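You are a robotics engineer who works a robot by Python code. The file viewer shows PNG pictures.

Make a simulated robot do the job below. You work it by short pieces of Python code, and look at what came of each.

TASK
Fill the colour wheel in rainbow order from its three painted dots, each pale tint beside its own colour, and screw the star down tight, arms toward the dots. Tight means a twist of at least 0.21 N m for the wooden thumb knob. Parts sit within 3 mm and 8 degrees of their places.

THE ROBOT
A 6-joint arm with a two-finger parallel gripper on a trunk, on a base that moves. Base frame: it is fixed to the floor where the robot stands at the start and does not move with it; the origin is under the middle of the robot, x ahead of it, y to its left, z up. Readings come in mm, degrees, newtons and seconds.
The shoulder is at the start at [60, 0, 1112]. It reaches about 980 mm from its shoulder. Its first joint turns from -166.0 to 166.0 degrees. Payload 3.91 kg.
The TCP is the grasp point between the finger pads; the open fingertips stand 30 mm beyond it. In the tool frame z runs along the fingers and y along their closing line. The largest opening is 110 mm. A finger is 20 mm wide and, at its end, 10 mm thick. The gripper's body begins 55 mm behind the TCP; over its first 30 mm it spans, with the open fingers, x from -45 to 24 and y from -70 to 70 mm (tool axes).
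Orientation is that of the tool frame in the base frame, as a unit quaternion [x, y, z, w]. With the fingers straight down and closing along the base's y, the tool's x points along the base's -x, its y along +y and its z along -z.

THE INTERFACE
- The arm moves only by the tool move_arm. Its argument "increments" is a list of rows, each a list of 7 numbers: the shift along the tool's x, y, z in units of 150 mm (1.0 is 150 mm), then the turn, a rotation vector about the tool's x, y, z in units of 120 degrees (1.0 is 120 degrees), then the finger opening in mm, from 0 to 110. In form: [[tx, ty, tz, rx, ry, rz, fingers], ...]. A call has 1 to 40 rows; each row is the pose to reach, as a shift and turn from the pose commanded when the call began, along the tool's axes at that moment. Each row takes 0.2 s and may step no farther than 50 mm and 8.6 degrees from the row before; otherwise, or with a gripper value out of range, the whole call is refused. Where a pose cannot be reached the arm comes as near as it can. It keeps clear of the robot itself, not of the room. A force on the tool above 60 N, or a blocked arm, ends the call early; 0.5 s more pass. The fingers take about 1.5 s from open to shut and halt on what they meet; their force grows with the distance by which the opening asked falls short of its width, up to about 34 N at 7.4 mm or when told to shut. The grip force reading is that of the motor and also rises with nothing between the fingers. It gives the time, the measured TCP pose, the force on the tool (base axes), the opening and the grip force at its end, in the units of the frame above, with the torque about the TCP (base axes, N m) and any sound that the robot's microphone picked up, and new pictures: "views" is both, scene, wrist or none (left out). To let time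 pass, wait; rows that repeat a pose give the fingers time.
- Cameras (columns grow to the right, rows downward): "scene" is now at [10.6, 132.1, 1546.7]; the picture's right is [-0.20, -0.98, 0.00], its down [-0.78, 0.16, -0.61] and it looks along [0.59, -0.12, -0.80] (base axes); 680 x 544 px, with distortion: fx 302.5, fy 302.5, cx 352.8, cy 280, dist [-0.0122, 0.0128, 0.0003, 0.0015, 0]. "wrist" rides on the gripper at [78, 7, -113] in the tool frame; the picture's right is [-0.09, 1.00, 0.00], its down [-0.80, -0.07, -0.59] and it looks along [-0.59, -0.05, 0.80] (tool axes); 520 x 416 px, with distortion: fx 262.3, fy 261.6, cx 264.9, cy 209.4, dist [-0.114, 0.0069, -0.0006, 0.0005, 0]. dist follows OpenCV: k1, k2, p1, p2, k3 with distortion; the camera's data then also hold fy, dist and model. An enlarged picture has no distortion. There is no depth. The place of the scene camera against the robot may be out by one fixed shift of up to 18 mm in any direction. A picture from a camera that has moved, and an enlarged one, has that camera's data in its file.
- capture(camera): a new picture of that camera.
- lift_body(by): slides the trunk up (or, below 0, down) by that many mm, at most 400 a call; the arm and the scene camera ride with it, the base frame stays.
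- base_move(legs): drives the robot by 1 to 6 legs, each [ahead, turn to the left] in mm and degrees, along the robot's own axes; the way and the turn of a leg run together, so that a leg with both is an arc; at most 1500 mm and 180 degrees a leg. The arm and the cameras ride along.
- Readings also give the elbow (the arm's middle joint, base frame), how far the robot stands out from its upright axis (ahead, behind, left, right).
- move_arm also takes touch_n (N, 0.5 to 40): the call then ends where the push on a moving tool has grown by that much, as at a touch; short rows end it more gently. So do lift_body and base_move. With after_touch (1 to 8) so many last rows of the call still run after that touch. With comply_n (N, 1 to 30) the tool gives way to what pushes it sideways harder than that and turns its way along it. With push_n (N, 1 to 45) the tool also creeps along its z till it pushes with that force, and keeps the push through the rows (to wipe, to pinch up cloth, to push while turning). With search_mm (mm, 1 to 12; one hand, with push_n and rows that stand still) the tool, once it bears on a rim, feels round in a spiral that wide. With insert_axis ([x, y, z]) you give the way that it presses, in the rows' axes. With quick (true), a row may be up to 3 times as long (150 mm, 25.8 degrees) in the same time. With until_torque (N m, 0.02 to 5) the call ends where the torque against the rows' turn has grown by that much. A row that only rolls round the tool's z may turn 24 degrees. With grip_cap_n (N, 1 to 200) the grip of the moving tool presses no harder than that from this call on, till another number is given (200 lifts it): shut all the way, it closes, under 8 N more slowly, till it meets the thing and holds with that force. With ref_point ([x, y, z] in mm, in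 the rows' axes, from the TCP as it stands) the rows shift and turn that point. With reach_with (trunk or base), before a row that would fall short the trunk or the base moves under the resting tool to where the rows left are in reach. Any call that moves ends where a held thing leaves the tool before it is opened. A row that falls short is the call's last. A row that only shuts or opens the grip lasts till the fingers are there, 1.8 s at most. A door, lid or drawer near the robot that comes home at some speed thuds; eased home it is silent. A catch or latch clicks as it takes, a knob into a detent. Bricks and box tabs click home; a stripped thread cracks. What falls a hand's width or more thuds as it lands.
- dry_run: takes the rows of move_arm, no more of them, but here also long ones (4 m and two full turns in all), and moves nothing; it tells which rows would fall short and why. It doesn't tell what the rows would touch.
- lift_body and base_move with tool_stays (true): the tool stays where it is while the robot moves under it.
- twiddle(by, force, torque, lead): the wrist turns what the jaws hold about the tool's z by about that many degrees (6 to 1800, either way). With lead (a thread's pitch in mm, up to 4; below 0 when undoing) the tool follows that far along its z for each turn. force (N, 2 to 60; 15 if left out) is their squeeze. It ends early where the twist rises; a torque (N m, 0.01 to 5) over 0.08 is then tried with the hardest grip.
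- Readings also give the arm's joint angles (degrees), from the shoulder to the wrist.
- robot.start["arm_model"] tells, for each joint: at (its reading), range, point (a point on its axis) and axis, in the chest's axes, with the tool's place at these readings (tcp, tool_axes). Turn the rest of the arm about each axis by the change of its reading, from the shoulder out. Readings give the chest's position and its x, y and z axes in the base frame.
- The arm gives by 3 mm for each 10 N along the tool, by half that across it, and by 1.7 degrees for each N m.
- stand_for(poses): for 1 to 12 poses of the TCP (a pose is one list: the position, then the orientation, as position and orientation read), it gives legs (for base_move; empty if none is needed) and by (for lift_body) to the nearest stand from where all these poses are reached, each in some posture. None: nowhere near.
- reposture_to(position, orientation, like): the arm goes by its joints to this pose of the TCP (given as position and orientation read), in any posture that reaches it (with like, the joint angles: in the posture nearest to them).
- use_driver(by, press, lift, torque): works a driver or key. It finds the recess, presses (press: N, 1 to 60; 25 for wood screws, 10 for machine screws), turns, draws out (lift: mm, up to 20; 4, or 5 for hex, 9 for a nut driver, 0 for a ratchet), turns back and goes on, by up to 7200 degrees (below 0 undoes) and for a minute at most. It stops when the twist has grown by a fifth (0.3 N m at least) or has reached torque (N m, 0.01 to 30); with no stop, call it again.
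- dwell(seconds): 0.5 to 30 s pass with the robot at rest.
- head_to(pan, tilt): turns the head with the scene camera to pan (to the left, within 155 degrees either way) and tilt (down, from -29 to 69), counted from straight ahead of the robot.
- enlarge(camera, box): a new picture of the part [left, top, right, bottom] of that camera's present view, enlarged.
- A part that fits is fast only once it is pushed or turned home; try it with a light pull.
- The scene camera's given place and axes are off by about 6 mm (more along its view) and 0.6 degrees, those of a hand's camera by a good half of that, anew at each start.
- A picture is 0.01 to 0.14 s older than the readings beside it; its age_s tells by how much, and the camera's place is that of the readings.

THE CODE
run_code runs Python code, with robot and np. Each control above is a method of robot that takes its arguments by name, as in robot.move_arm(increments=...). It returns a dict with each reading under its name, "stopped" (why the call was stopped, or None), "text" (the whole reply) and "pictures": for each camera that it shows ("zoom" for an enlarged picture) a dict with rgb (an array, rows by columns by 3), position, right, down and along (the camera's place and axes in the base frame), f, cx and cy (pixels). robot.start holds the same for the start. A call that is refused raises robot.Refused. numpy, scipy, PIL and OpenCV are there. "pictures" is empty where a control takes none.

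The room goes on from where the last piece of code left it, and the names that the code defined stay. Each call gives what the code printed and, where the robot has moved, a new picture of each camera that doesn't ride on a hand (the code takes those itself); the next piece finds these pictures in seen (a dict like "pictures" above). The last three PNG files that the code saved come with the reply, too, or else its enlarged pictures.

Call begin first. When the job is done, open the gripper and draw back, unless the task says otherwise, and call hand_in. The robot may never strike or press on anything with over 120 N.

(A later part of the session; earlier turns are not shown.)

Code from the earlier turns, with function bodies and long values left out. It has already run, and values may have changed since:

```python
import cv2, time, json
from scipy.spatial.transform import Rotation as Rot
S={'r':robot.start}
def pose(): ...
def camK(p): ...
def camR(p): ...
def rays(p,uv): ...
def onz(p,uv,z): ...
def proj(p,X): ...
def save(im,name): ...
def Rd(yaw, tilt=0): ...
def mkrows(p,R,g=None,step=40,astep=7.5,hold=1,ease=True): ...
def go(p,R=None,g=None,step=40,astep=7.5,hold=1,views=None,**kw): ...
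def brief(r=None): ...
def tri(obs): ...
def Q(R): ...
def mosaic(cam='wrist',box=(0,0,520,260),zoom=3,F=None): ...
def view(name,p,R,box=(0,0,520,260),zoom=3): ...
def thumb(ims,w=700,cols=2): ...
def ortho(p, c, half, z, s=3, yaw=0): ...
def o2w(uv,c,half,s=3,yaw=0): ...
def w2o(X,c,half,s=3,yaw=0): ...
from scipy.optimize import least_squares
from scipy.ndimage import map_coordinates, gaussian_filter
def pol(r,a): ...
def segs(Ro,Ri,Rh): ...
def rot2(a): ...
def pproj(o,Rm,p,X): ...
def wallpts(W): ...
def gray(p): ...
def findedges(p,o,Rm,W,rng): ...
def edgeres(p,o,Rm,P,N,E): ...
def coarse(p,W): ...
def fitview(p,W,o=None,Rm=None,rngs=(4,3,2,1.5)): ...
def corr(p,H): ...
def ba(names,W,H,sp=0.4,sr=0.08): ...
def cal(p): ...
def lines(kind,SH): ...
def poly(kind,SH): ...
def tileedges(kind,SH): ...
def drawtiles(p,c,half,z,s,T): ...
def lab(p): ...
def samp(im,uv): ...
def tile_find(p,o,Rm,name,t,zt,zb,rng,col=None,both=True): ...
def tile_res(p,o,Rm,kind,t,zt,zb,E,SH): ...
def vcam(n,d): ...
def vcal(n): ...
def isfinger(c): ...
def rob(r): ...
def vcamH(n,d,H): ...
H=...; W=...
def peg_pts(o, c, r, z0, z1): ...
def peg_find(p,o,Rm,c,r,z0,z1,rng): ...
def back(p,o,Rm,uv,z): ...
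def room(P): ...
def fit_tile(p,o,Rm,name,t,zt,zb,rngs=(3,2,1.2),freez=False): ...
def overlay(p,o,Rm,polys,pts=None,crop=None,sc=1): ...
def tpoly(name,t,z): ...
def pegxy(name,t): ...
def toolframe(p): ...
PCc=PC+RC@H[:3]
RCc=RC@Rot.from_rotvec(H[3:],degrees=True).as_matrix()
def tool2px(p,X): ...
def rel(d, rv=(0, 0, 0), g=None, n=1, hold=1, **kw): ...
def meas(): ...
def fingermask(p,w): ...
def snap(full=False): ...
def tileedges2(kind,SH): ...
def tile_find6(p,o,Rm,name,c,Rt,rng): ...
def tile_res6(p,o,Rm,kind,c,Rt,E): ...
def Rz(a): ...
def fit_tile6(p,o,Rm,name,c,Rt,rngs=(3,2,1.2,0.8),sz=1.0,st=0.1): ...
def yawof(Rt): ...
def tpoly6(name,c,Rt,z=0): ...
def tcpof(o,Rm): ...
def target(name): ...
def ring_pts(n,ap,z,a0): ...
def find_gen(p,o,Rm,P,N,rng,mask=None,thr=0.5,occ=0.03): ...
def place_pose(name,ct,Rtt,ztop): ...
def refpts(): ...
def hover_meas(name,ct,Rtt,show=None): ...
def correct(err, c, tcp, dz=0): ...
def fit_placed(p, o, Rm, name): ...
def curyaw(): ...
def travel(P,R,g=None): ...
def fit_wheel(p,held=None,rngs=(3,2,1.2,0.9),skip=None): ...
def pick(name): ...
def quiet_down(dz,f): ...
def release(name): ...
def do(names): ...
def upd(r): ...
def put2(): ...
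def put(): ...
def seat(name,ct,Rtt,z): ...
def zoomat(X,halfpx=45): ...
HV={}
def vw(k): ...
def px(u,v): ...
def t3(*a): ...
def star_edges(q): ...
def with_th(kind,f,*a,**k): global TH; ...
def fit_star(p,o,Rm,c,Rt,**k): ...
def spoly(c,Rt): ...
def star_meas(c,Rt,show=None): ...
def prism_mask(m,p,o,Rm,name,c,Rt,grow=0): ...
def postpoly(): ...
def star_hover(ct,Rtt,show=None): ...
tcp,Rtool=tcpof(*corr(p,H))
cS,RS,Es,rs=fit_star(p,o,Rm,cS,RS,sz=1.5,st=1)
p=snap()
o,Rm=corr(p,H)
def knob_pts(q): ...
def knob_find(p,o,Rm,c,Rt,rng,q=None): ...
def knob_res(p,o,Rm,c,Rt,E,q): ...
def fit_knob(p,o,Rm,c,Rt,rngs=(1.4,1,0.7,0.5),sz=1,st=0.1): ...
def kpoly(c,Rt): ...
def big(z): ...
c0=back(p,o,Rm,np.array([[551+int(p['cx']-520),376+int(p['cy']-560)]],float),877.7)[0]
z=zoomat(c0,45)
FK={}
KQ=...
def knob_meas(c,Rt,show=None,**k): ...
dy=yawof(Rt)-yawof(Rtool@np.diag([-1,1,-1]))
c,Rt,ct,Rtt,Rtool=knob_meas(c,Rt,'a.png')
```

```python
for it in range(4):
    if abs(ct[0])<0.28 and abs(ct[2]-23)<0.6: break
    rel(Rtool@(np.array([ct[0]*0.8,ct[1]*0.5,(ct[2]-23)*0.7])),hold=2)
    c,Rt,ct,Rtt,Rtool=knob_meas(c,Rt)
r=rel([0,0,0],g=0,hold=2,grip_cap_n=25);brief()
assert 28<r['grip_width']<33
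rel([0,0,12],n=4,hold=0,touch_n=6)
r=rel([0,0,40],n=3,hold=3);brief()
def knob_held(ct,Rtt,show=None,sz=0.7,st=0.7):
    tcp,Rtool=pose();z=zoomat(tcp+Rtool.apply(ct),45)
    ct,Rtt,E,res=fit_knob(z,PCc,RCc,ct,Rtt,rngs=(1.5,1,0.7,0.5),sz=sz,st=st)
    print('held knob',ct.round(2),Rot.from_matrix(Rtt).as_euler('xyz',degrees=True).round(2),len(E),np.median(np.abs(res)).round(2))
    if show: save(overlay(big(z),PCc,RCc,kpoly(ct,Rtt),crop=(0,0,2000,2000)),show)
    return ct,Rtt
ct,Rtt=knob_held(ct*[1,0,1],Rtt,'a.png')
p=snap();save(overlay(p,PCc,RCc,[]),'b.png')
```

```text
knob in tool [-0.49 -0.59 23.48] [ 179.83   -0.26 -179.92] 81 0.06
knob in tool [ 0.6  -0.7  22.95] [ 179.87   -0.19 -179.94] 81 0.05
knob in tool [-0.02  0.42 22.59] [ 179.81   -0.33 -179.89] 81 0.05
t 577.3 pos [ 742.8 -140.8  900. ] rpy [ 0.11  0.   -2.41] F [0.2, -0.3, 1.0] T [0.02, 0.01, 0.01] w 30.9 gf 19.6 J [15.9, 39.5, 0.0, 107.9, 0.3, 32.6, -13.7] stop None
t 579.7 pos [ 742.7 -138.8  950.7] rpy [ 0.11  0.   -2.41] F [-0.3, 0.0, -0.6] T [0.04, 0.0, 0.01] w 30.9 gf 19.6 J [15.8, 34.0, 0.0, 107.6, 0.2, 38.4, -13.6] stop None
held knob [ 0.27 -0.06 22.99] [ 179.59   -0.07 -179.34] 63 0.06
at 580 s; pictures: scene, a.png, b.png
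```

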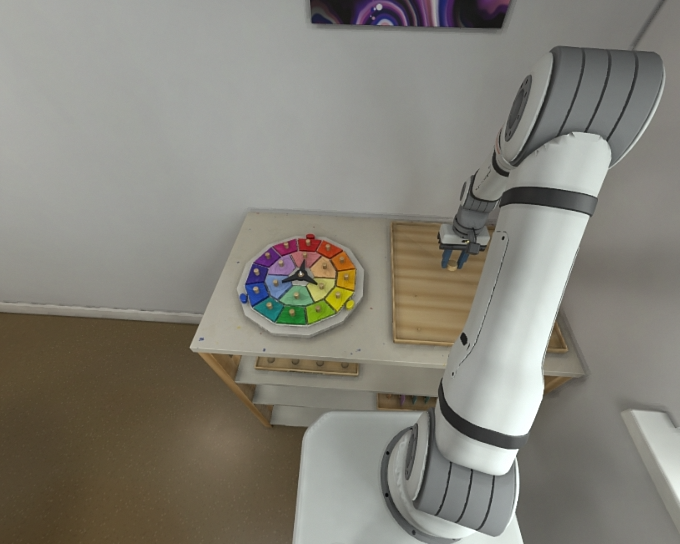

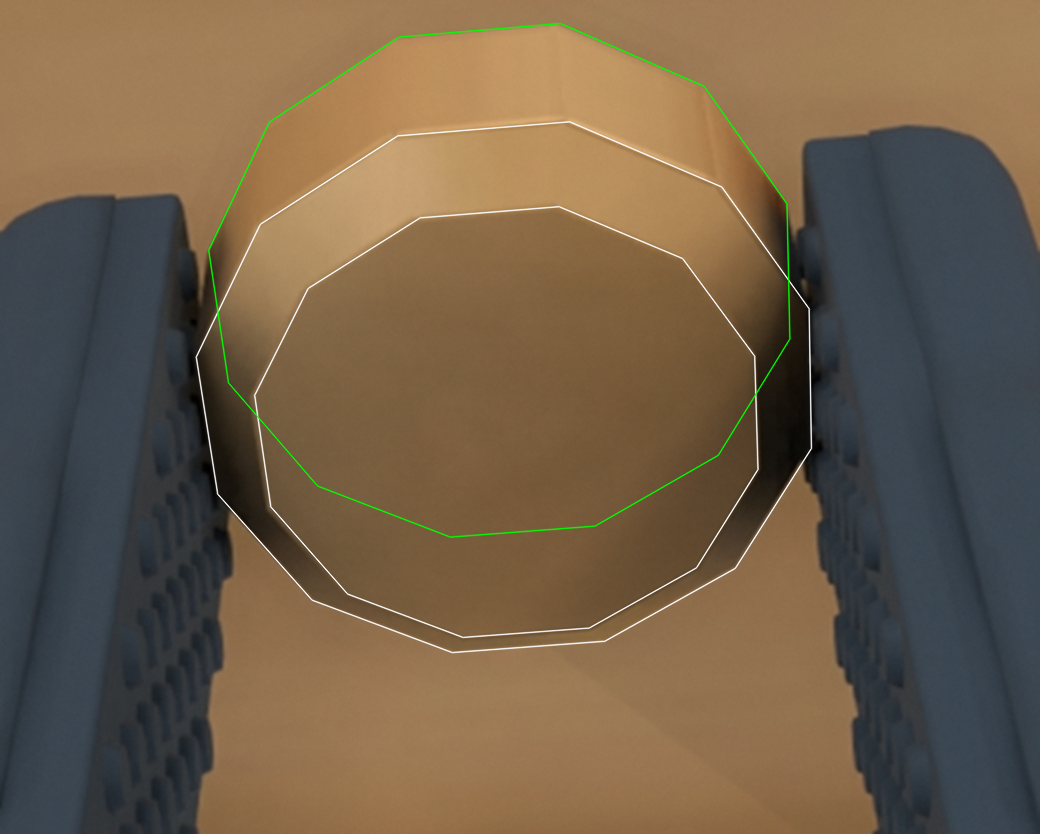

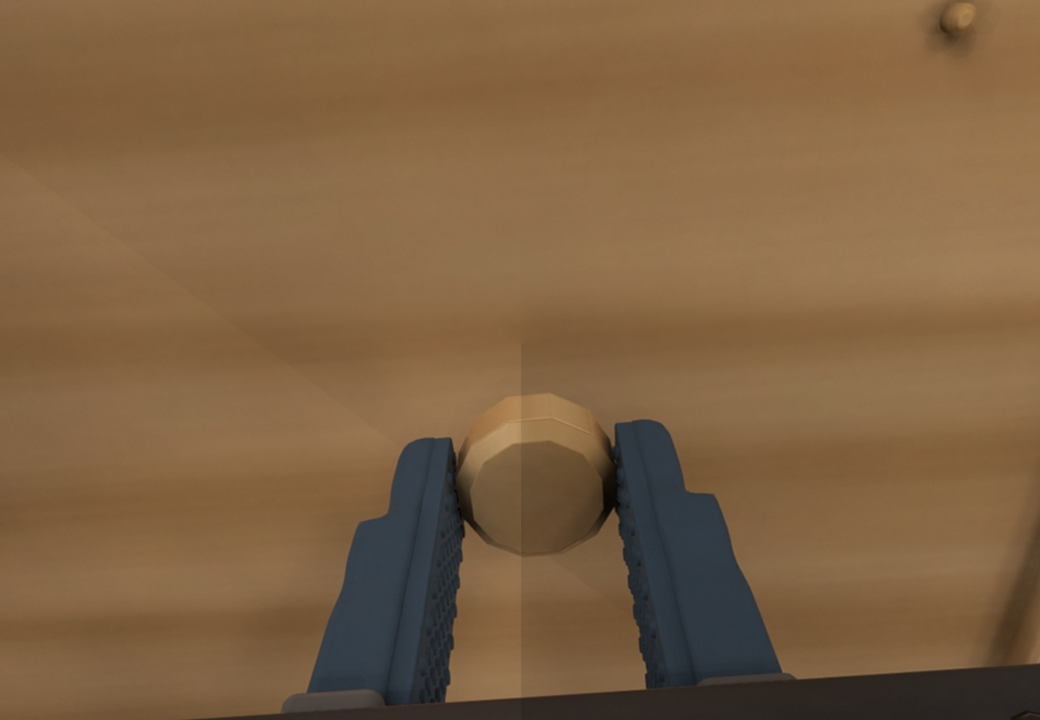

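```python
def knob_hover(show=None):
    p=snap(True);o,Rm=corr(p,H);tcp,Rtool=tcpof(o,Rm)
    m=p['mask'].copy();prism_mask(m,p,o,Rm,'star',np.r_[W[:2],897.5],Rz(W[3]));q=dict(p);q['mask']=m
    o,Rm,E,res,x,sd=fit_wheel(q,('knob',ct+[0,0,-3],Rtt))
    tcp,Rtool=tcpof(o,Rm);c=tcp+Rtool@ct;Rt=Rtool@Rtt
    b=c+Rt@[0,0,-KQ[3]]
    m=p['mask'].copy();prism_mask(m,p,PCc,RCc,'knob',ct+[0,0,-3],Rtt);q=dict(p);q['mask']=m
    cs,Rs,Es,rs=fit_star(q,o,Rm,np.r_[W[:2],897.6],Rz(W[3]),rngs=(1.5,1,0.7),sz=0.1)
    print(f' knob: wheel n={len(E)} dx={x.round(2)} sd={sd[:3].round(2)}; bottom z={b[2]:.1f} tilt={np.degrees(Rt[:2,2]).round(2)} tooltilt={np.degrees(-Rtool[:2,2]).round(2)} err={(W[:2]-b[:2]).round(2)} star off={(cs[:2]-W[:2]).round(2)} z={cs[2]:.1f} n={len(Es)}')
    if show:
        z=zoomat([W[0],W[1],905],55)
        save(overlay(big(z),o,Rm,kpoly(c,Rt)+postpoly()+spoly(cs,Rs),crop=(0,0,2000,2000)),show)
    return W[:2]-b[:2],b,Rt,Rtool,(o,Rm)
rel([0,0,40],n=2,hold=0)
go([735,100,990],Rd(80))
go([W[0],W[1],990],Rd(170),hold=2);brief()
e,b,Rt,Rtool,cam=knob_hover('a.png')
```

```text
t 586.8 pos [724.7 275.4 989.5] rpy [  0.     0.   169.67] F [0.1, 0.0, 0.5] T [0.01, 0.02, 0.0] w 30.9 gf 19.8 J [-30.0, 34.2, 0.0, 99.2, 0.0, 46.5, -139.8] stop None
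 knob: wheel n=54 dx=[ 0.81 -1.59 -0.28  0.09 -0.02 -0.03] sd=[0.16 0.2  0.07]; bottom z=955.3 tilt=[-0.09 -0.56] tooltilt=[ 0.05 -0.17] err=[-0.3  -1.12] star off=[-1.13 -0.05] z=897.6 n=59
at 587 s; pictures: scene, a.png
```

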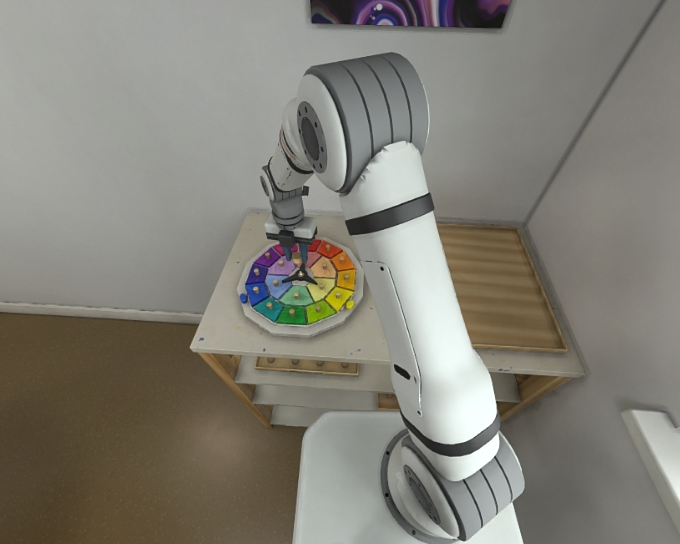

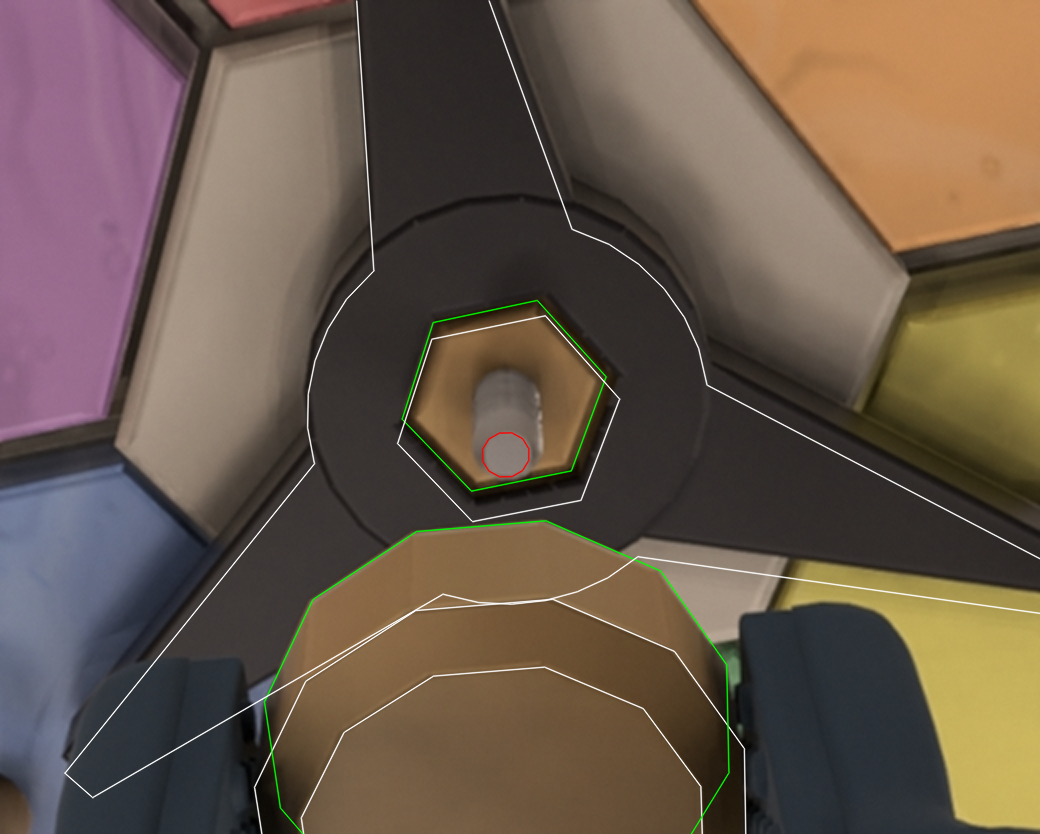

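```python
rel(np.r_[e,916-b[2]],n=5,hold=2)
for it in range(5):
    e,b,Rt,Rtool,cam=knob_hover()
    if np.linalg.norm(e)<0.35 and b[2]<912.5: break
    if it<4: rel(np.r_[e*0.85,min(0,max(-4,909.6-b[2]))],hold=2)
r=quiet_down(901-b[2],3);brief()
e,b,Rt,Rtool,cam=knob_hover('a.png')
print(upd(robot.dwell(seconds=1))['text'])
```

```text
knob: wheel n=35 dx=[ 1.83 -0.45  0.36  0.12  0.01 -0.05] sd=[0.15 0.18 0.07]; bottom z=916.9 tilt=[-0.11 -0.56] tooltilt=[ 0.04 -0.17] err=[0.05 0.3 ] star off=[-1.15  0.28] z=897.6 n=35
 knob: wheel n=33 dx=[ 1.59  0.13 -0.44  0.12 -0.   -0.05] sd=[0.14 0.18 0.07]; bottom z=913.4 tilt=[-0.12 -0.56] tooltilt=[ 0.02 -0.17] err=[-0.2   0.17] star off=[-1.16  0.31] z=897.6 n=32
 knob: wheel n=32 dx=[ 1.47 -1.13 -0.75  0.11  0.03 -0.02] sd=[0.14 0.18 0.06]; bottom z=909.8 tilt=[-0.12 -0.54] tooltilt=[ 0.02 -0.15] err=[-0.37 -0.11] star off=[-0.87  0.16] z=897.6 n=29
 knob: wheel n=31 dx=[ 1.82  1.35  0.55  0.13 -0.01 -0.14] sd=[0.15 0.18 0.07]; bottom z=908.8 tilt=[-0.06 -0.65] tooltilt=[ 0.08 -0.26] err=[-0.04  0.54] star off=[-1.2   0.25] z=897.6 n=32
 knob: wheel n=31 dx=[ 1.8   1.37  0.51  0.13 -0.01 -0.14] sd=[0.14 0.18 0.07]; bottom z=908.6 tilt=[-0.08 -0.59] tooltilt=[ 0.06 -0.2 ] err=[-0.06  0.49] star off=[-1.21  0.22] z=897.6 n=31
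t 592.8 pos [723.8 275.3 936.8] rpy [  0.     0.   169.67] F [0.1, 0.2, 0.8] T [0.0, 0.02, -0.01] w 30.9 gf 19.6 J [-30.0, 39.0, 0.0, 100.5, 0.0, 40.5, -139.8] stop stopped in row 5: the force on the tool changed by as much as was asked; the commanded pose now lies on the row's line, as far along as the tool got
 knob: wheel n=30 dx=[ 1.01  0.57  0.81  0.13  0.   -0.01] sd=[0.14 0.18 0.06]; bottom z=903.0 tilt=[-0.07 -0.55] tooltilt=[ 0.07 -0.16] err=[0.38 0.13] star off=[-1.28  0.18] z=897.6 n=32
t: 593.8
position: [723.8, 275.3, 936.8]
orientation: [0.996, -0.09, 0.0, 0.0]
contact_force: [0.4, -0.3, 0.6]
mean force: [-0.37, -0.25, 0.7]
ft_torque: [0.02, 0.05, -0.01]
grip_width: 30.9
gripper_force: 20.0
joint angles: [-30.0, 39.0, 0.0, 100.5, 0.0, 40.4, -139.8]
elbow: [491.4, 139.1, 1397.9]
trunk travel left (down, up): [-537.0, 73.0]
robot x, y, heading: [188.2, 0.5, 0.2]
stands out: [638.0, 260.0, 334.0, 263.0]
chest position: [188.5, -0.4, 1113.3]
chest axes: [[1.0, -0.0001, -0.0001], [0.0001, 1.0, 0.0], [0.0001, 0.0, 1.0]]
head pan, tilt: [0.0, 52.0]
at 594 s; pictures: scene, a.png
```

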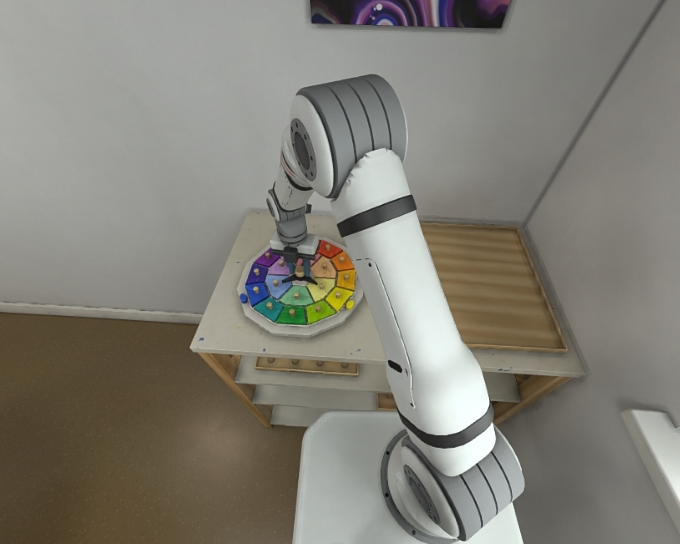

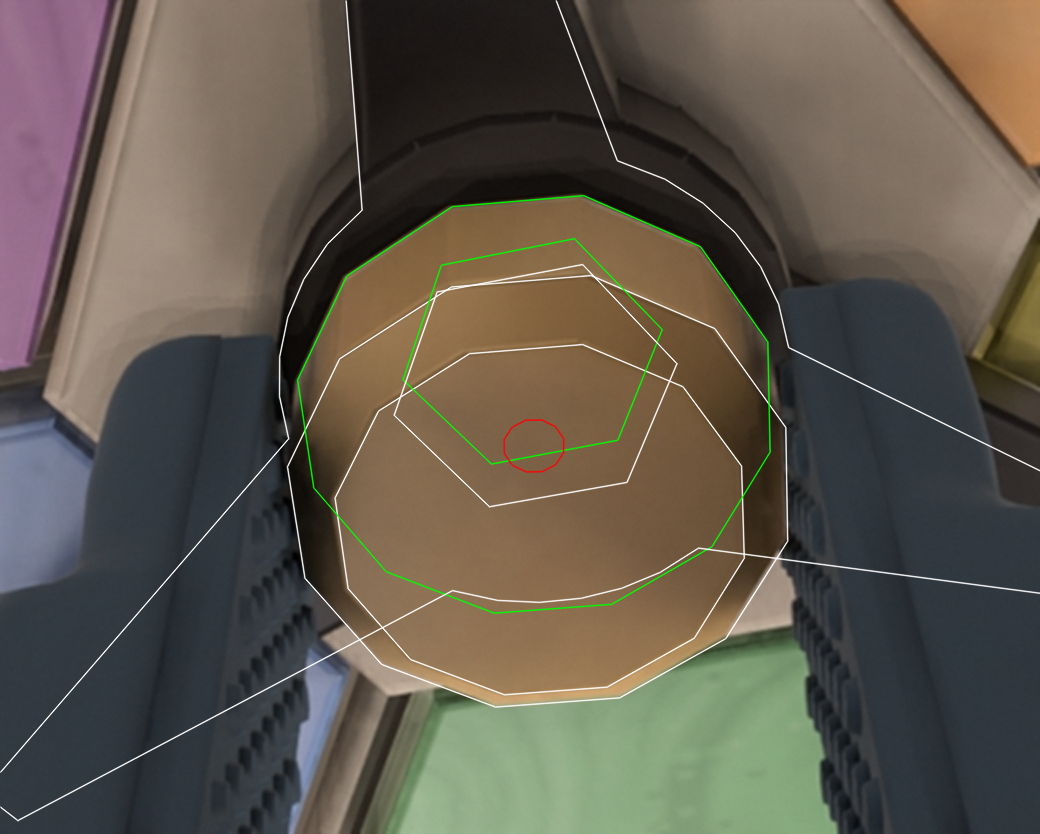

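```python
def turn(deg,step=8,hold=1,dz=0,**kw):
    n=int(np.ceil(abs(deg)/step))
    rows=[[0,0,dz*k/n/150,0,0,deg*k/n/120,S['g']] for k in range(1,n+1)];rows+=[rows[-1]]*hold
    r=upd(robot.move_arm(increments=rows,**kw));brief();return r
r=turn(144,push_n=3,until_torque=0.12);print(r['text'].split('\n')[0:2])
if not r['stopped']:
    r=turn(144,push_n=3,until_torque=0.12)
print(r['text'])
ct,Rtt=knob_held(ct,Rtt)
e,b,Rt,Rtool,cam=knob_hover('a.png')
```

```text
t 597.8 pos [726.6 275.2 936. ] rpy [ 0.07 -0.72 25.9 ] F [6.3, 0.7, 1.0] T [-0.07, -0.19, 0.03] w 30.9 gf 19.8 J [-29.9, 39.0, 0.0, 100.6, -0.2, 39.7, 4.2] stop None
['t: 597.8', 'position: [726.6, 275.2, 936.0]']
t 601.8 pos [725.8 272.7 936.8] rpy [   0.1    -0.06 -118.15] F [1.3, -3.2, 4.1] T [-0.06, -0.06, 0.02] w 30.9 gf 20.8 J [-29.9, 39.1, 0.0, 100.5, -0.3, 40.3, 148.2] stop None
t: 601.8
position: [725.8, 272.7, 936.8]
orientation: [0.858, 0.514, 0.0, 0.001]
contact_force: [1.3, -3.2, 4.1]
ft_torque: [-0.06, -0.06, 0.02]
grip_width: 30.9
gripper_force: 20.8
joint angles: [-29.9, 39.1, 0.0, 100.5, -0.3, 40.3, 148.2]
elbow: [491.4, 140.2, 1397.6]
joints allow a turn about the tool's z of: [20.0, -320.0]
trunk travel left (down, up): [-537.0, 73.0]
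robot x, y, heading: [188.2, 0.5, 0.2]
stands out: [603.0, 260.0, 366.0, 263.0]
chest position: [188.6, -0.7, 1113.3]
chest axes: [[1.0, -0.0001, -0.0002], [0.0001, 1.0, 0.0003], [0.0002, -0.0003, 1.0]]
head pan, tilt: [0.0, 52.0]
held knob [-0.06 -0.17 22.52] [179.89   0.03 179.22] 65 0.05
 knob: wheel n=29 dx=[ 1.16  0.48 -0.28 -0.   -0.03  0.14] sd=[0.16 0.14 0.06]; bottom z=902.3 tilt=[0.02 0.1 ] tooltilt=[-0.08  0.12] err=[0.21 0.59] star off=[0.4  0.06] z=897.6 n=59
at 602 s; pictures: scene, a.png
```

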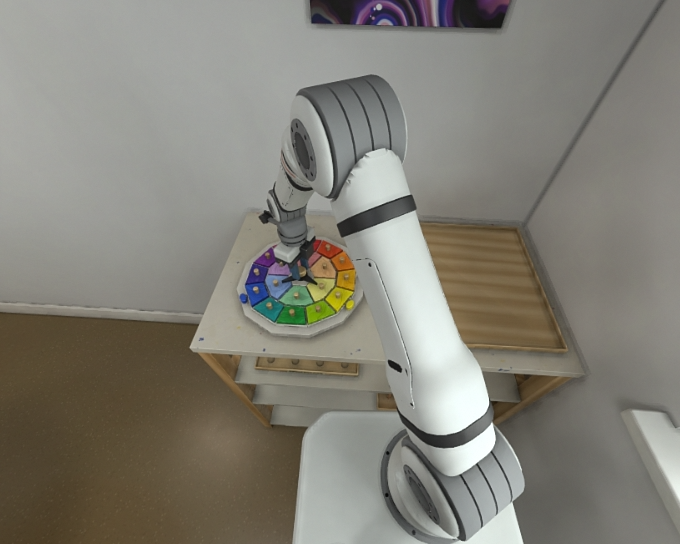

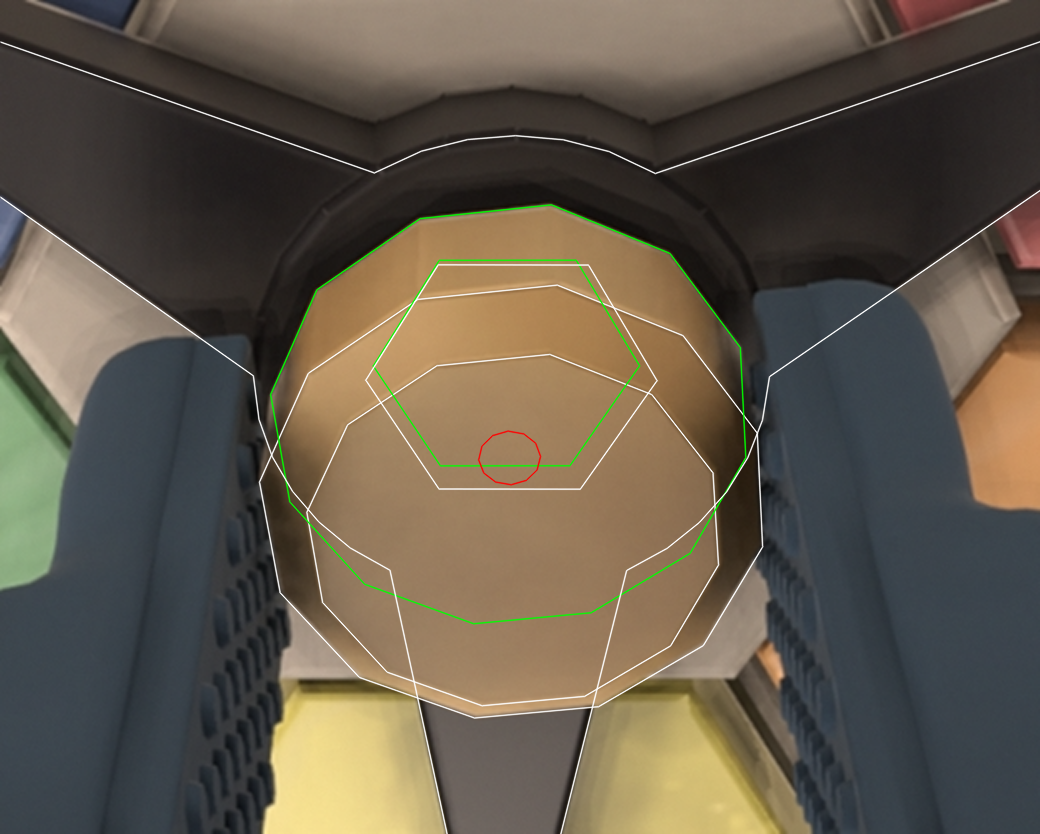

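```python
rel([0,0,0.8],g=42,hold=1);brief()
r=turn(-150,hold=2)
c=np.r_[W[:2],913.5];Rt=Rz(-118.15+150+0)
c,Rt,ct,Rtt,Rtool=knob_meas(c,Rz(curyaw()),'a.png',st=0.7)
e,b,Rt_,Rtool,cam=knob_hover()
```

```text
t 603.0 pos [724.8 273.9 936.4] rpy [   0.14   -0.22 -118.15] F [0.1, -0.1, -0.2] T [-0.01, 0.0, 0.02] w 42.2 gf 0.2 J [-30.0, 39.1, 0.0, 100.6, -0.2, 40.2, 148.3] stop None
t 607.3 pos [724.8 275.4 935.6] rpy [ 0.08 -0.14 31.8 ] F [0.5, -0.3, -0.6] T [0.01, -0.03, -0.02] w 42.2 gf 0.1 J [-30.0, 39.2, 0.0, 100.6, 0.1, 40.2, -2.0] stop None
knob in tool [-2.33 -1.74 22.15] [-179.72   -0.21  178.73] 81 0.06
 knob: wheel n=30 dx=[ 0.3   1.17 -0.8   0.01 -0.01  0.  ] sd=[0.15 0.18 0.07]; bottom z=902.4 tilt=[ 0.25 -0.15] tooltilt=[-0.08 -0.02] err=[-0.52 -0.38] star off=[-0.36 -0.48] z=897.6 n=42
at 607 s; pictures: scene, a.png
```

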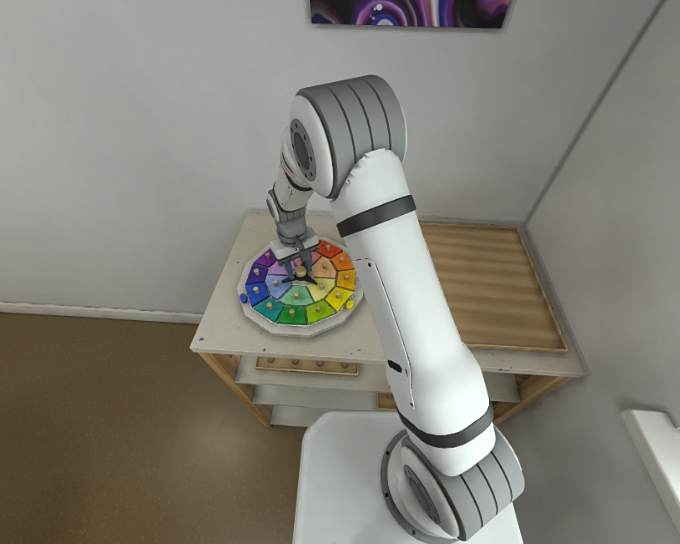

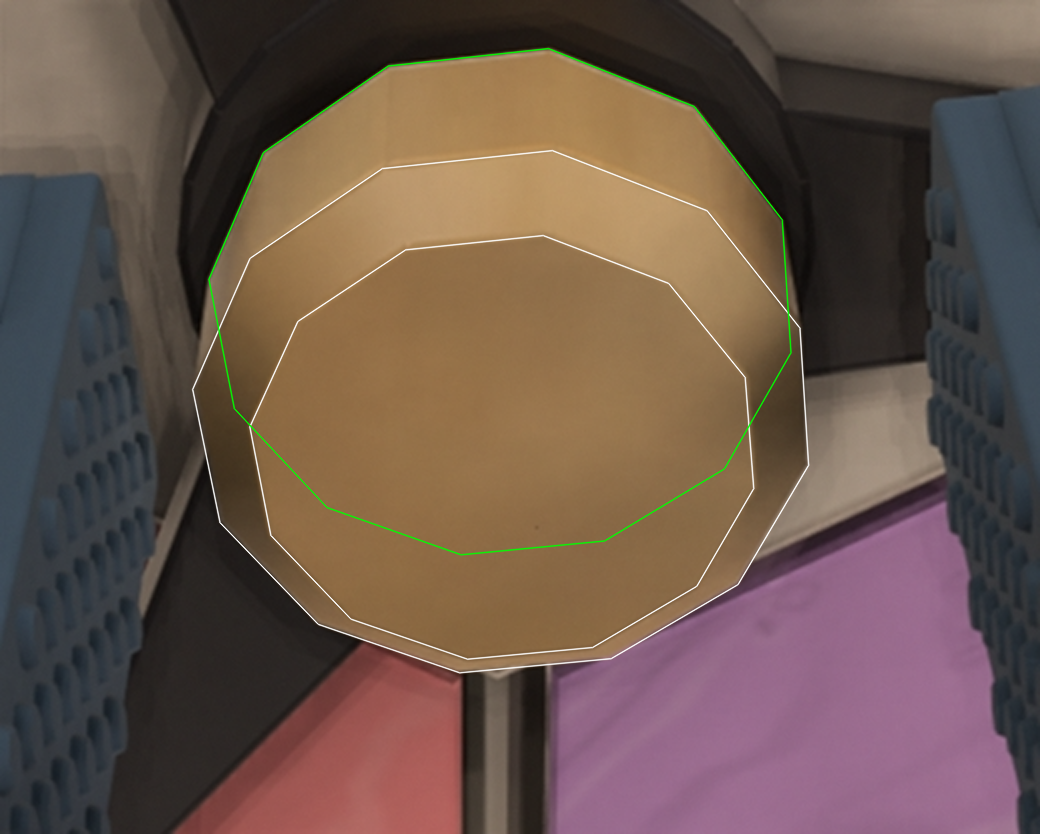

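```python
rel([0,0,0],g=52,hold=0)
M=[(curyaw(),ct.copy())]
for d in (60,-120,-60,120):
    turn(d,hold=2)
    c,Rt,ct,Rtt,Rtool=knob_meas(c,Rt,sz=0.4);M.append((curyaw(),ct.copy()))
A=[];bb=[]
for y,k in M:
    Rt_=(Rd(y).as_matrix())[:2,:2]
    A.append(np.c_[np.eye(2),Rt_.T]);bb.append(k[:2])
sol,res_,_,_=np.linalg.lstsq(np.vstack(A),np.concatenate(bb),rcond=None)
print('axis in tool',sol[:2],'stud minus axis (base)',sol[2:],(np.vstack(A)@sol-np.concatenate(bb)).round(2))
```

```text
t 610.0 pos [724.7 274.5 936. ] rpy [ -0.03   0.11 -28.6 ] F [-0.3, -0.3, -0.1] T [0.02, -0.02, 0.02] w 52.4 gf 0.0 J [-30.0, 39.3, 0.0, 100.3, 0.0, 40.5, 58.5] stop None
knob in tool [-2.17 -0.33 21.78] [-179.6     0.01  118.45] 81 0.08
t 613.5 pos [724.6 275.2 935.4] rpy [ 0.08  0.08 91.94] F [0.7, -0.3, 0.0] T [-0.01, 0.01, -0.02] w 52.4 gf 0.1 J [-30.0, 39.2, 0.0, 100.5, -0.1, 40.4, -61.9] stop None
knob in tool [ 0.73 -4.93 22.  ] [-179.66    0.04 -149.2 ] 36 0.2
t 615.6 pos [724.9 275.1 936.5] rpy [  0.14  -0.08 151.87] F [0.6, -0.6, -0.2] T [0.01, 0.0, 0.01] w 52.4 gf 0.1 J [-30.0, 39.3, 0.0, 100.2, -0.1, 40.7, -121.7] stop None
knob in tool [ 4.62  0.11 23.18] [-179.84    0.05  -89.58] 41 0.13
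t 619.2 pos [724.2 274.2 933.6] rpy [ 0.3  -0.2  31.58] F [0.0, 0.0, 0.4] T [0.02, -0.02, -0.01] w 52.4 gf 0.1 J [-29.9, 39.2, 0.0, 100.6, 0.2, 40.1, -1.8] stop None
knob in tool [-2.17 -1.44 20.86] [-179.84   -0.23  147.99] 81 0.09
axis in tool [ 0.618  -0.0541] stud minus axis (base) [ 3.4274 -0.6315] [ 0.37 -0.66 -0.52  1.36  0.64  1.47 -0.68 -1.23  0.19 -0.95]
at 619 s; pictures: scene, 1609_zoom.png, 1612_zoom.png, 1615_zoom.png
```

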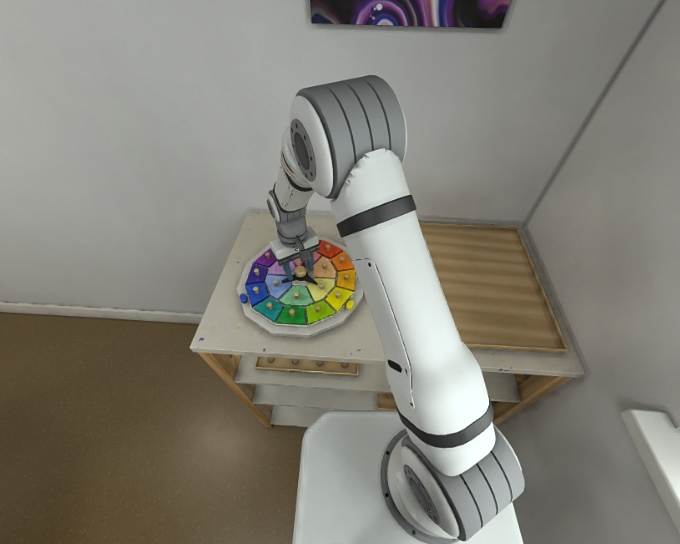

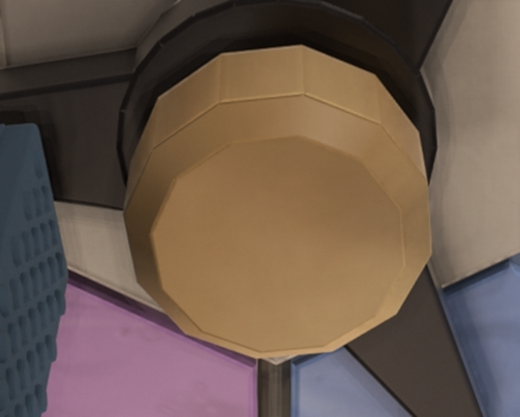

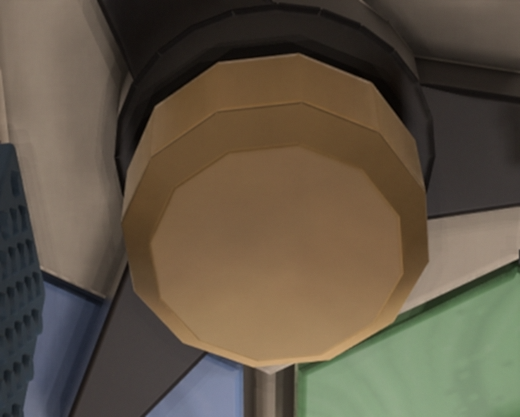

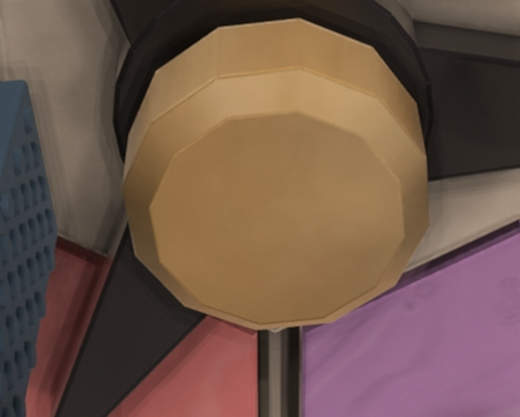

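```python
def knob_rob(c,Rt,show=None,sz=0.6):
    z=zoomat(c,48);o,Rm=corr(z,H);best=None
    for dx in (0,-2,2):
        for dy in (0,-2,2):
            f=fit_knob(z,o,Rm,c+[dx,dy,0],Rt,rngs=(1.6,1,0.6),sz=sz)
            sc_=(np.abs(f[3])<0.2).sum()
            if best is None or sc_>best[0]: best=(sc_,f)
            if sc_>58: break
        if best[0]>58: break
    c,Rt,E,res=fit_knob(z,o,Rm,*best[1][:2],rngs=(0.8,0.5),sz=sz)
    tcp,Rtool=tcpof(o,Rm);ct=Rtool.T@(c-tcp);Rtt=Rtool.T@Rt
    print('yaw',round(curyaw(),1),'knob in tool',ct.round(2),'in base',(c-tcp)[:2].round(2),'flat',round((yawof(Rt)-curyaw()+15)%30-15,1),'n',len(E),np.median(np.abs(res)).round(2),'world',c.round(1))
    if show: save(overlay(big(z),o,Rm,kpoly(c,Rt),crop=(0,0,2000,2000)),show)
    return c,Rt,ct,Rtt,Rtool
c=np.r_[W[:2],913.5]
c,Rt,ct,Rtt,Rtool=knob_rob(c,Rt)
rel(Rtool@(ct-[0,0,23]),hold=2)
c,Rt,ct,Rtt,Rtool=knob_rob(c,Rt)
M=[(curyaw(),ct.copy())]
for d in (-60,-60,120,60,60,-120):
    rows=[[0,0,0,0,0,d*k/int(abs(d)/7.5)/120,S['g']] for k in range(1,int(abs(d)/7.5)+1)];upd(robot.move_arm(increments=rows+rows[-1:]*2))
    c,Rt,ct,Rtt,Rtool=knob_rob(np.r_[W[:2],913.5],Rt);M.append((curyaw(),ct.copy()))
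A=[];bb=[]
for y,k in M:
    Rt_=(Rd(y).as_matrix())[:2,:2]
    A.append(np.c_[np.eye(2),Rt_.T]);bb.append(k[:2])
sol,res_,_,_=np.linalg.lstsq(np.vstack(A),np.concatenate(bb),rcond=None)
print('axis in tool',sol[:2],'stud minus axis (base)',sol[2:],(np.vstack(A)@sol-np.concatenate(bb)).round(2))
```

```text
yaw 31.6 knob in tool [-2.33 -1.5  21.13] in base [ 2.74 -0.01] flat 1.7 n 81 0.06 world [728.2 274.2 912.6]
yaw 31.6 knob in tool [ 0.05 -0.19 23.4 ] in base [ 0.03 -0.09] flat 1.0 n 81 0.05 world [727.1 275.5 913.2]
yaw 91.8 knob in tool [-0.87  1.28 23.43] in base [-1.42  0.89] flat 0.8 n 81 0.05 world [725.4 275.6 913.4]
yaw 151.6 knob in tool [-2.73  0.62 23.33] in base [-2.74  0.73] flat 1.4 n 81 0.06 world [724.9 275.2 912. ]
yaw 31.5 knob in tool [ 0.05  0.35 24.15] in base [-0.23  0.26] flat 1.2 n 81 0.05 world [727.7 274.5 913.8]
yaw -28.5 knob in tool [-0.37 -1.34 23.5 ] in base [-0.37 -1.4 ] flat 0.9 n 81 0.09 world [726.5 272.  913.5]
yaw -88.4 knob in tool [-1.32 -0.89 23.8 ] in base [-0.77 -1.33] flat 0.8 n 81 0.07 world [725.1 271.5 913.6]
yaw 31.9 knob in tool [-0.1   0.42 23.25] in base [-0.17  0.55] flat 1.0 n 81 0.05 world [727.8 274.7 913.1]
axis in tool [-1.3005 -0.1332] stud minus axis (base) [-1.2841 -0.3333] [-0.08  0.45 -0.14 -0.12  0.46  0.15 -0.08 -0.1   0.04  0.3  -0.27 -0.53  0.07 -0.15]
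at 636 s; pictures: scene, 1633_zoom.png, 1636_zoom.png, 1639_zoom.png
```

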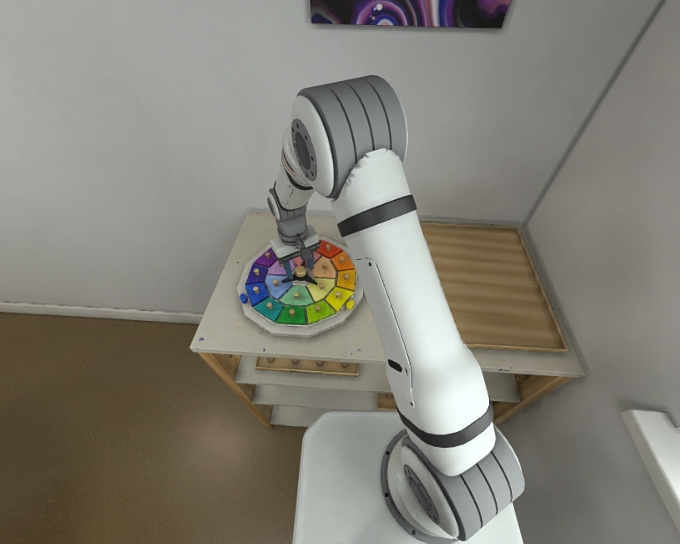

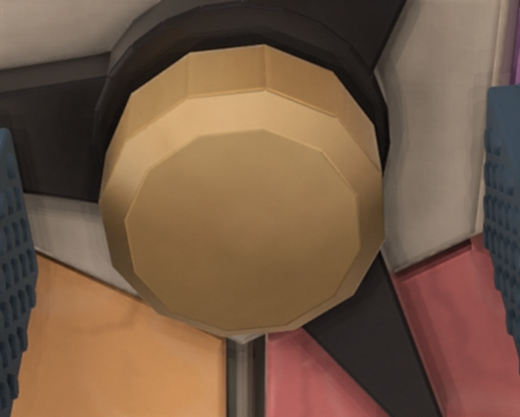

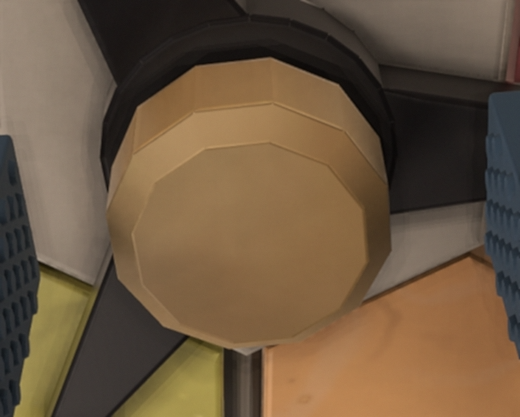

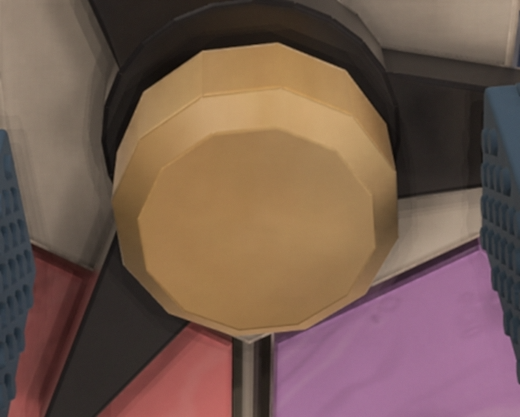

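```python
AX=np.array([-1.3,-0.13,23.0])
def centre(c,Rt,zt=23.0):
    for it in range(5):
        c,Rt,ct,Rtt,Rtool=knob_rob(c,Rt)
        d=ct-np.r_[AX[:2],zt];fl=(yawof(Rt)-curyaw()+15)%30-15
        if np.linalg.norm(d[:2])<0.45 and abs(d[2])<0.6 and abs(fl)<1.5: break
        if it<4: rel(Rtool@d*0.85,(0,0,fl if abs(fl)>0.7 else 0),hold=2)
    return c,Rt,ct,Rtt,Rtool
rel([0,0,0],g=40,hold=0)
c,Rt,ct,Rtt,Rtool=centre(c,Rt)
r=upd(robot.twiddle(by=720,force=15,torque=0.27,lead=1.0));print(r['text'])
```

```text
yaw 31.9 knob in tool [-0.13  0.32 23.52] in base [-0.1   0.48] flat 1.2 n 81 0.07 world [727.7 274.7 913.1]
yaw 32.9 knob in tool [-1.21 -0.29 23.04] in base [1.13 0.52] flat 0.5 n 81 0.08 world [727.  275.2 912.9]
t: 688.1
position: [726.3, 274.8, 934.1]
orientation: [-0.281, 0.96, 0.003, 0.002]
contact_force: [0.2, 0.2, 0.1]
mean force: [-0.21, -0.19, 0.14]
ft_torque: [0.03, -0.01, -0.03]
grip_width: 47.7
gripper_force: 0.0
joint angles: [-29.8, 39.3, 0.0, 100.5, 0.3, 39.8, -3.2]
elbow: [491.5, 141.7, 1392.9]
trunk travel left (down, up): [-537.0, 73.0]
robot x, y, heading: [188.2, 0.5, 0.2]
stands out: [597.0, 260.0, 334.0, 263.0]
chest position: [188.6, -0.3, 1113.3]
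chest axes: [[1.0, -0.0001, -0.0002], [0.0001, 1.0, -0.0001], [0.0002, 0.0001, 1.0]]
head pan, tilt: [0.0, 52.0]
fingers rolled: 720.0
strokes: 6
at 688 s; pictures: scene, 1643_zoom.png, 1646_zoom.png
```

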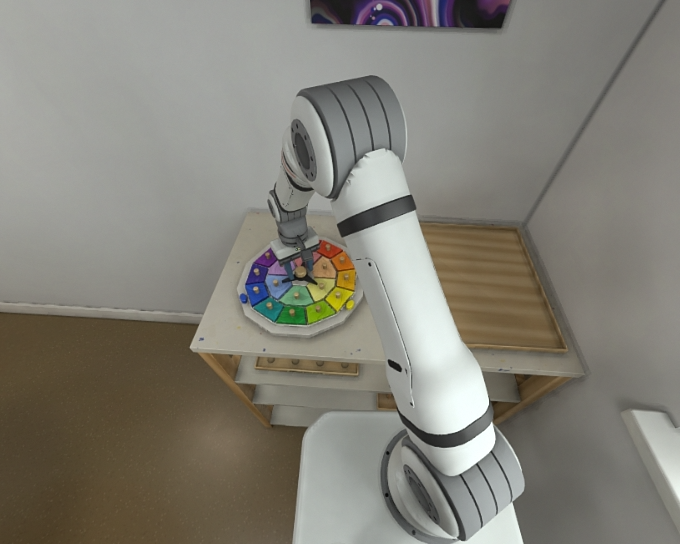

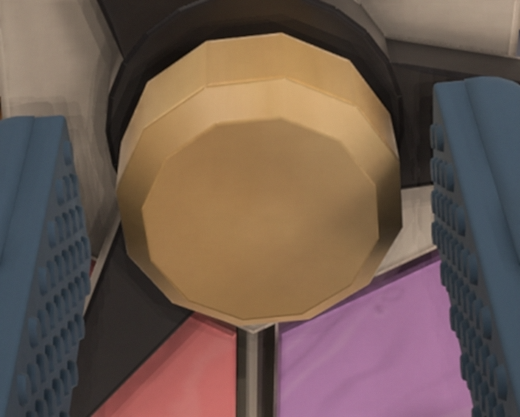

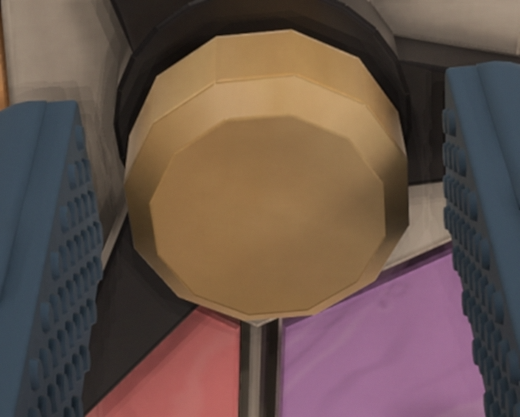

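```python
S['g']=44
c,Rt,ct,Rtt,Rtool=knob_rob(c-[0,0,2],Rt,'b.png')
e,b,Rt_,Rtool,cam=knob_hover('a.png')
```

```text
yaw 32.6 knob in tool [-1.05 -0.19 22.5 ] in base [1.08 0.55] flat 0.2 n 81 0.06 world [727.1 273.  911.4]
 knob: wheel n=31 dx=[-0.16  1.44  0.27 -0.03  0.01 -0.02] sd=[0.15 0.18 0.06]; bottom z=900.5 tilt=[ 0.24 -0.16] tooltilt=[-0.23 -0.35] err=[-0.55 -0.19] star off=[-0.29 -0.65] z=897.6 n=44
at 688 s; pictures: b.png, a.png
```

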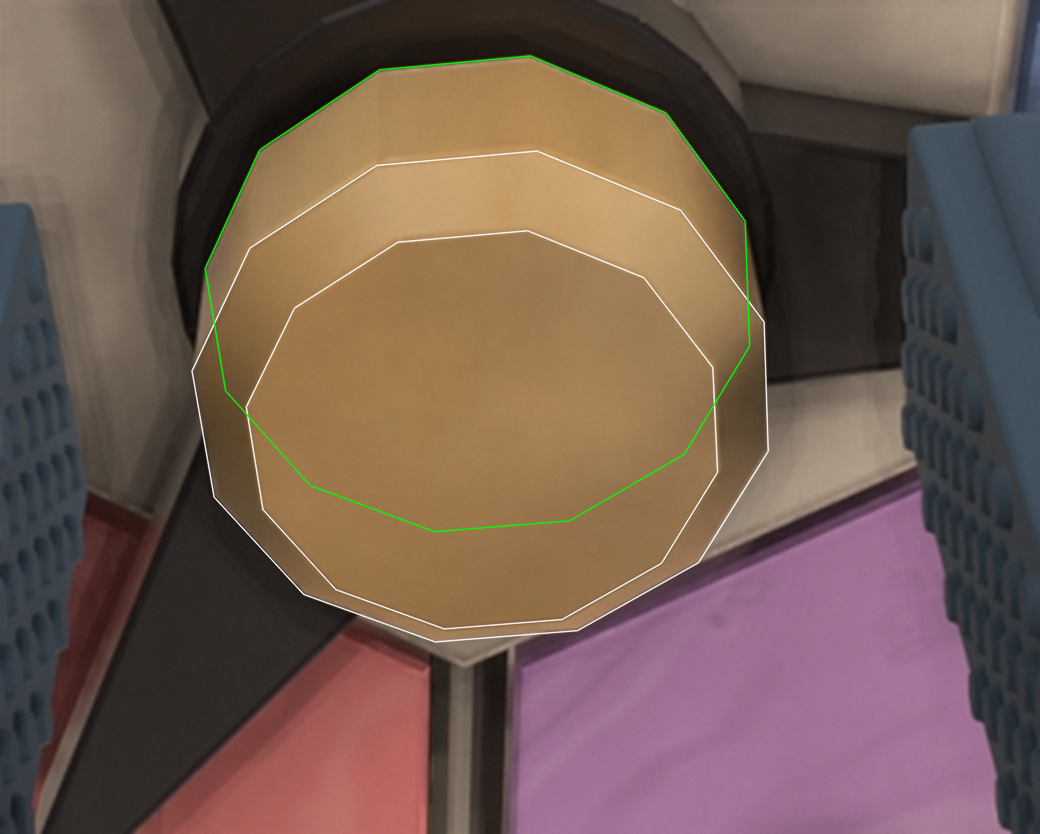

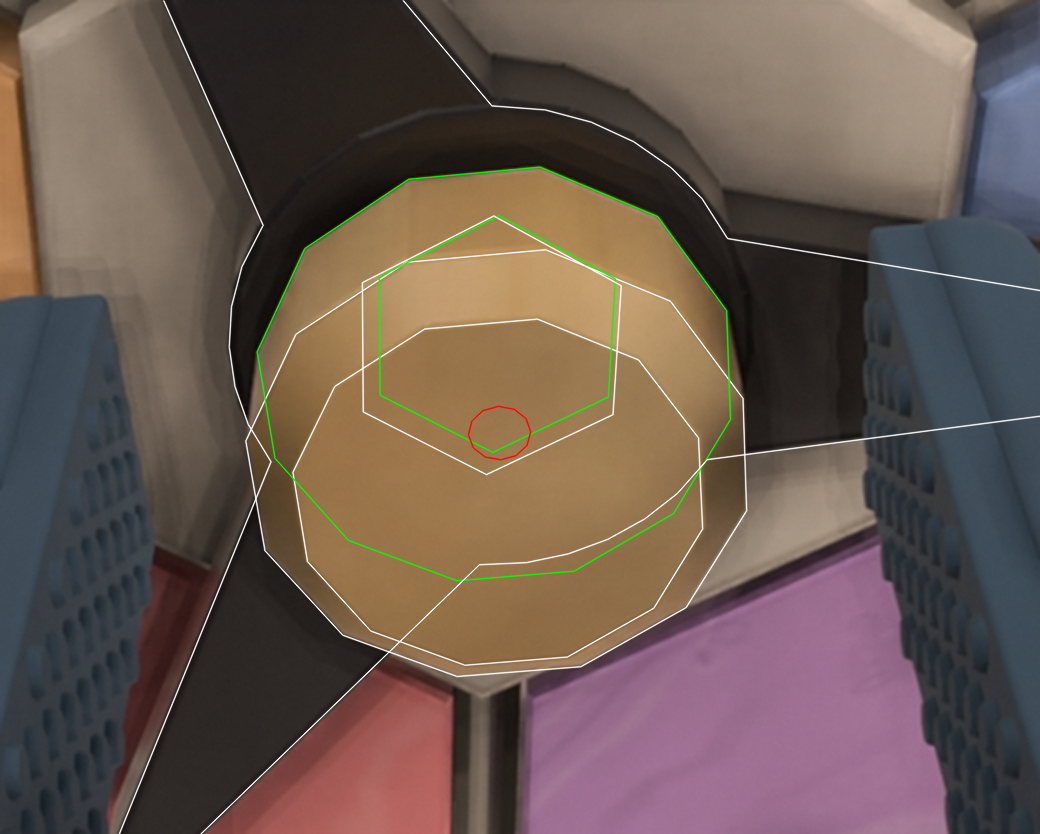

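```python
c,Rt,ct,Rtt,Rtool=centre(c,Rt,23.4)
r=upd(robot.twiddle(by=1620,force=15,torque=0.27,lead=1.0));print(r['text'])
c,Rt,ct,Rtt,Rtool=knob_rob(c-[0,0,3],Rz(curyaw()),'b.png')
```

```text
yaw 32.6 knob in tool [-1.06 -0.18 22.48] in base [1.08 0.57] flat 0.1 n 81 0.07 world [727.1 273.1 911.5]
yaw 32.6 knob in tool [-0.96 -0.18 23.39] in base [0.96 0.52] flat 0.2 n 81 0.06 world [727.7 274.3 912.9]
t: 738.1
position: [726.4, 274.3, 932.9]
orientation: [0.333, 0.943, 0.0, 0.0]
contact_force: [0.0, 0.9, -0.3]
mean force: [-0.11, -0.12, 0.38]
ft_torque: [-0.02, -0.01, -0.01]
grip_width: 47.2
gripper_force: 0.0
joint angles: [-29.9, 39.5, 0.0, 100.4, -0.1, 40.0, 68.8]
elbow: [492.6, 139.5, 1397.5]
trunk travel left (down, up): [-537.0, 73.0]
robot x, y, heading: [188.2, 0.5, 0.2]
stands out: [597.0, 260.0, 354.0, 263.0]
chest position: [188.6, -0.3, 1113.3]
chest axes: [[1.0, -0.0001, -0.0002], [0.0001, 1.0, -0.0001], [0.0002, 0.0001, 1.0]]
head pan, tilt: [0.0, 52.0]
fingers rolled: 611.0
strokes: 6
stopped: the twist at the wrist rose to the torque asked for
yaw -38.9 knob in tool [-0.89 -0.36 22.25] in base [ 0.49 -0.86] flat -11.4 n 81 0.08 world [725.8 272.5 910.7]
at 738 s; pictures: scene, b.png
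```

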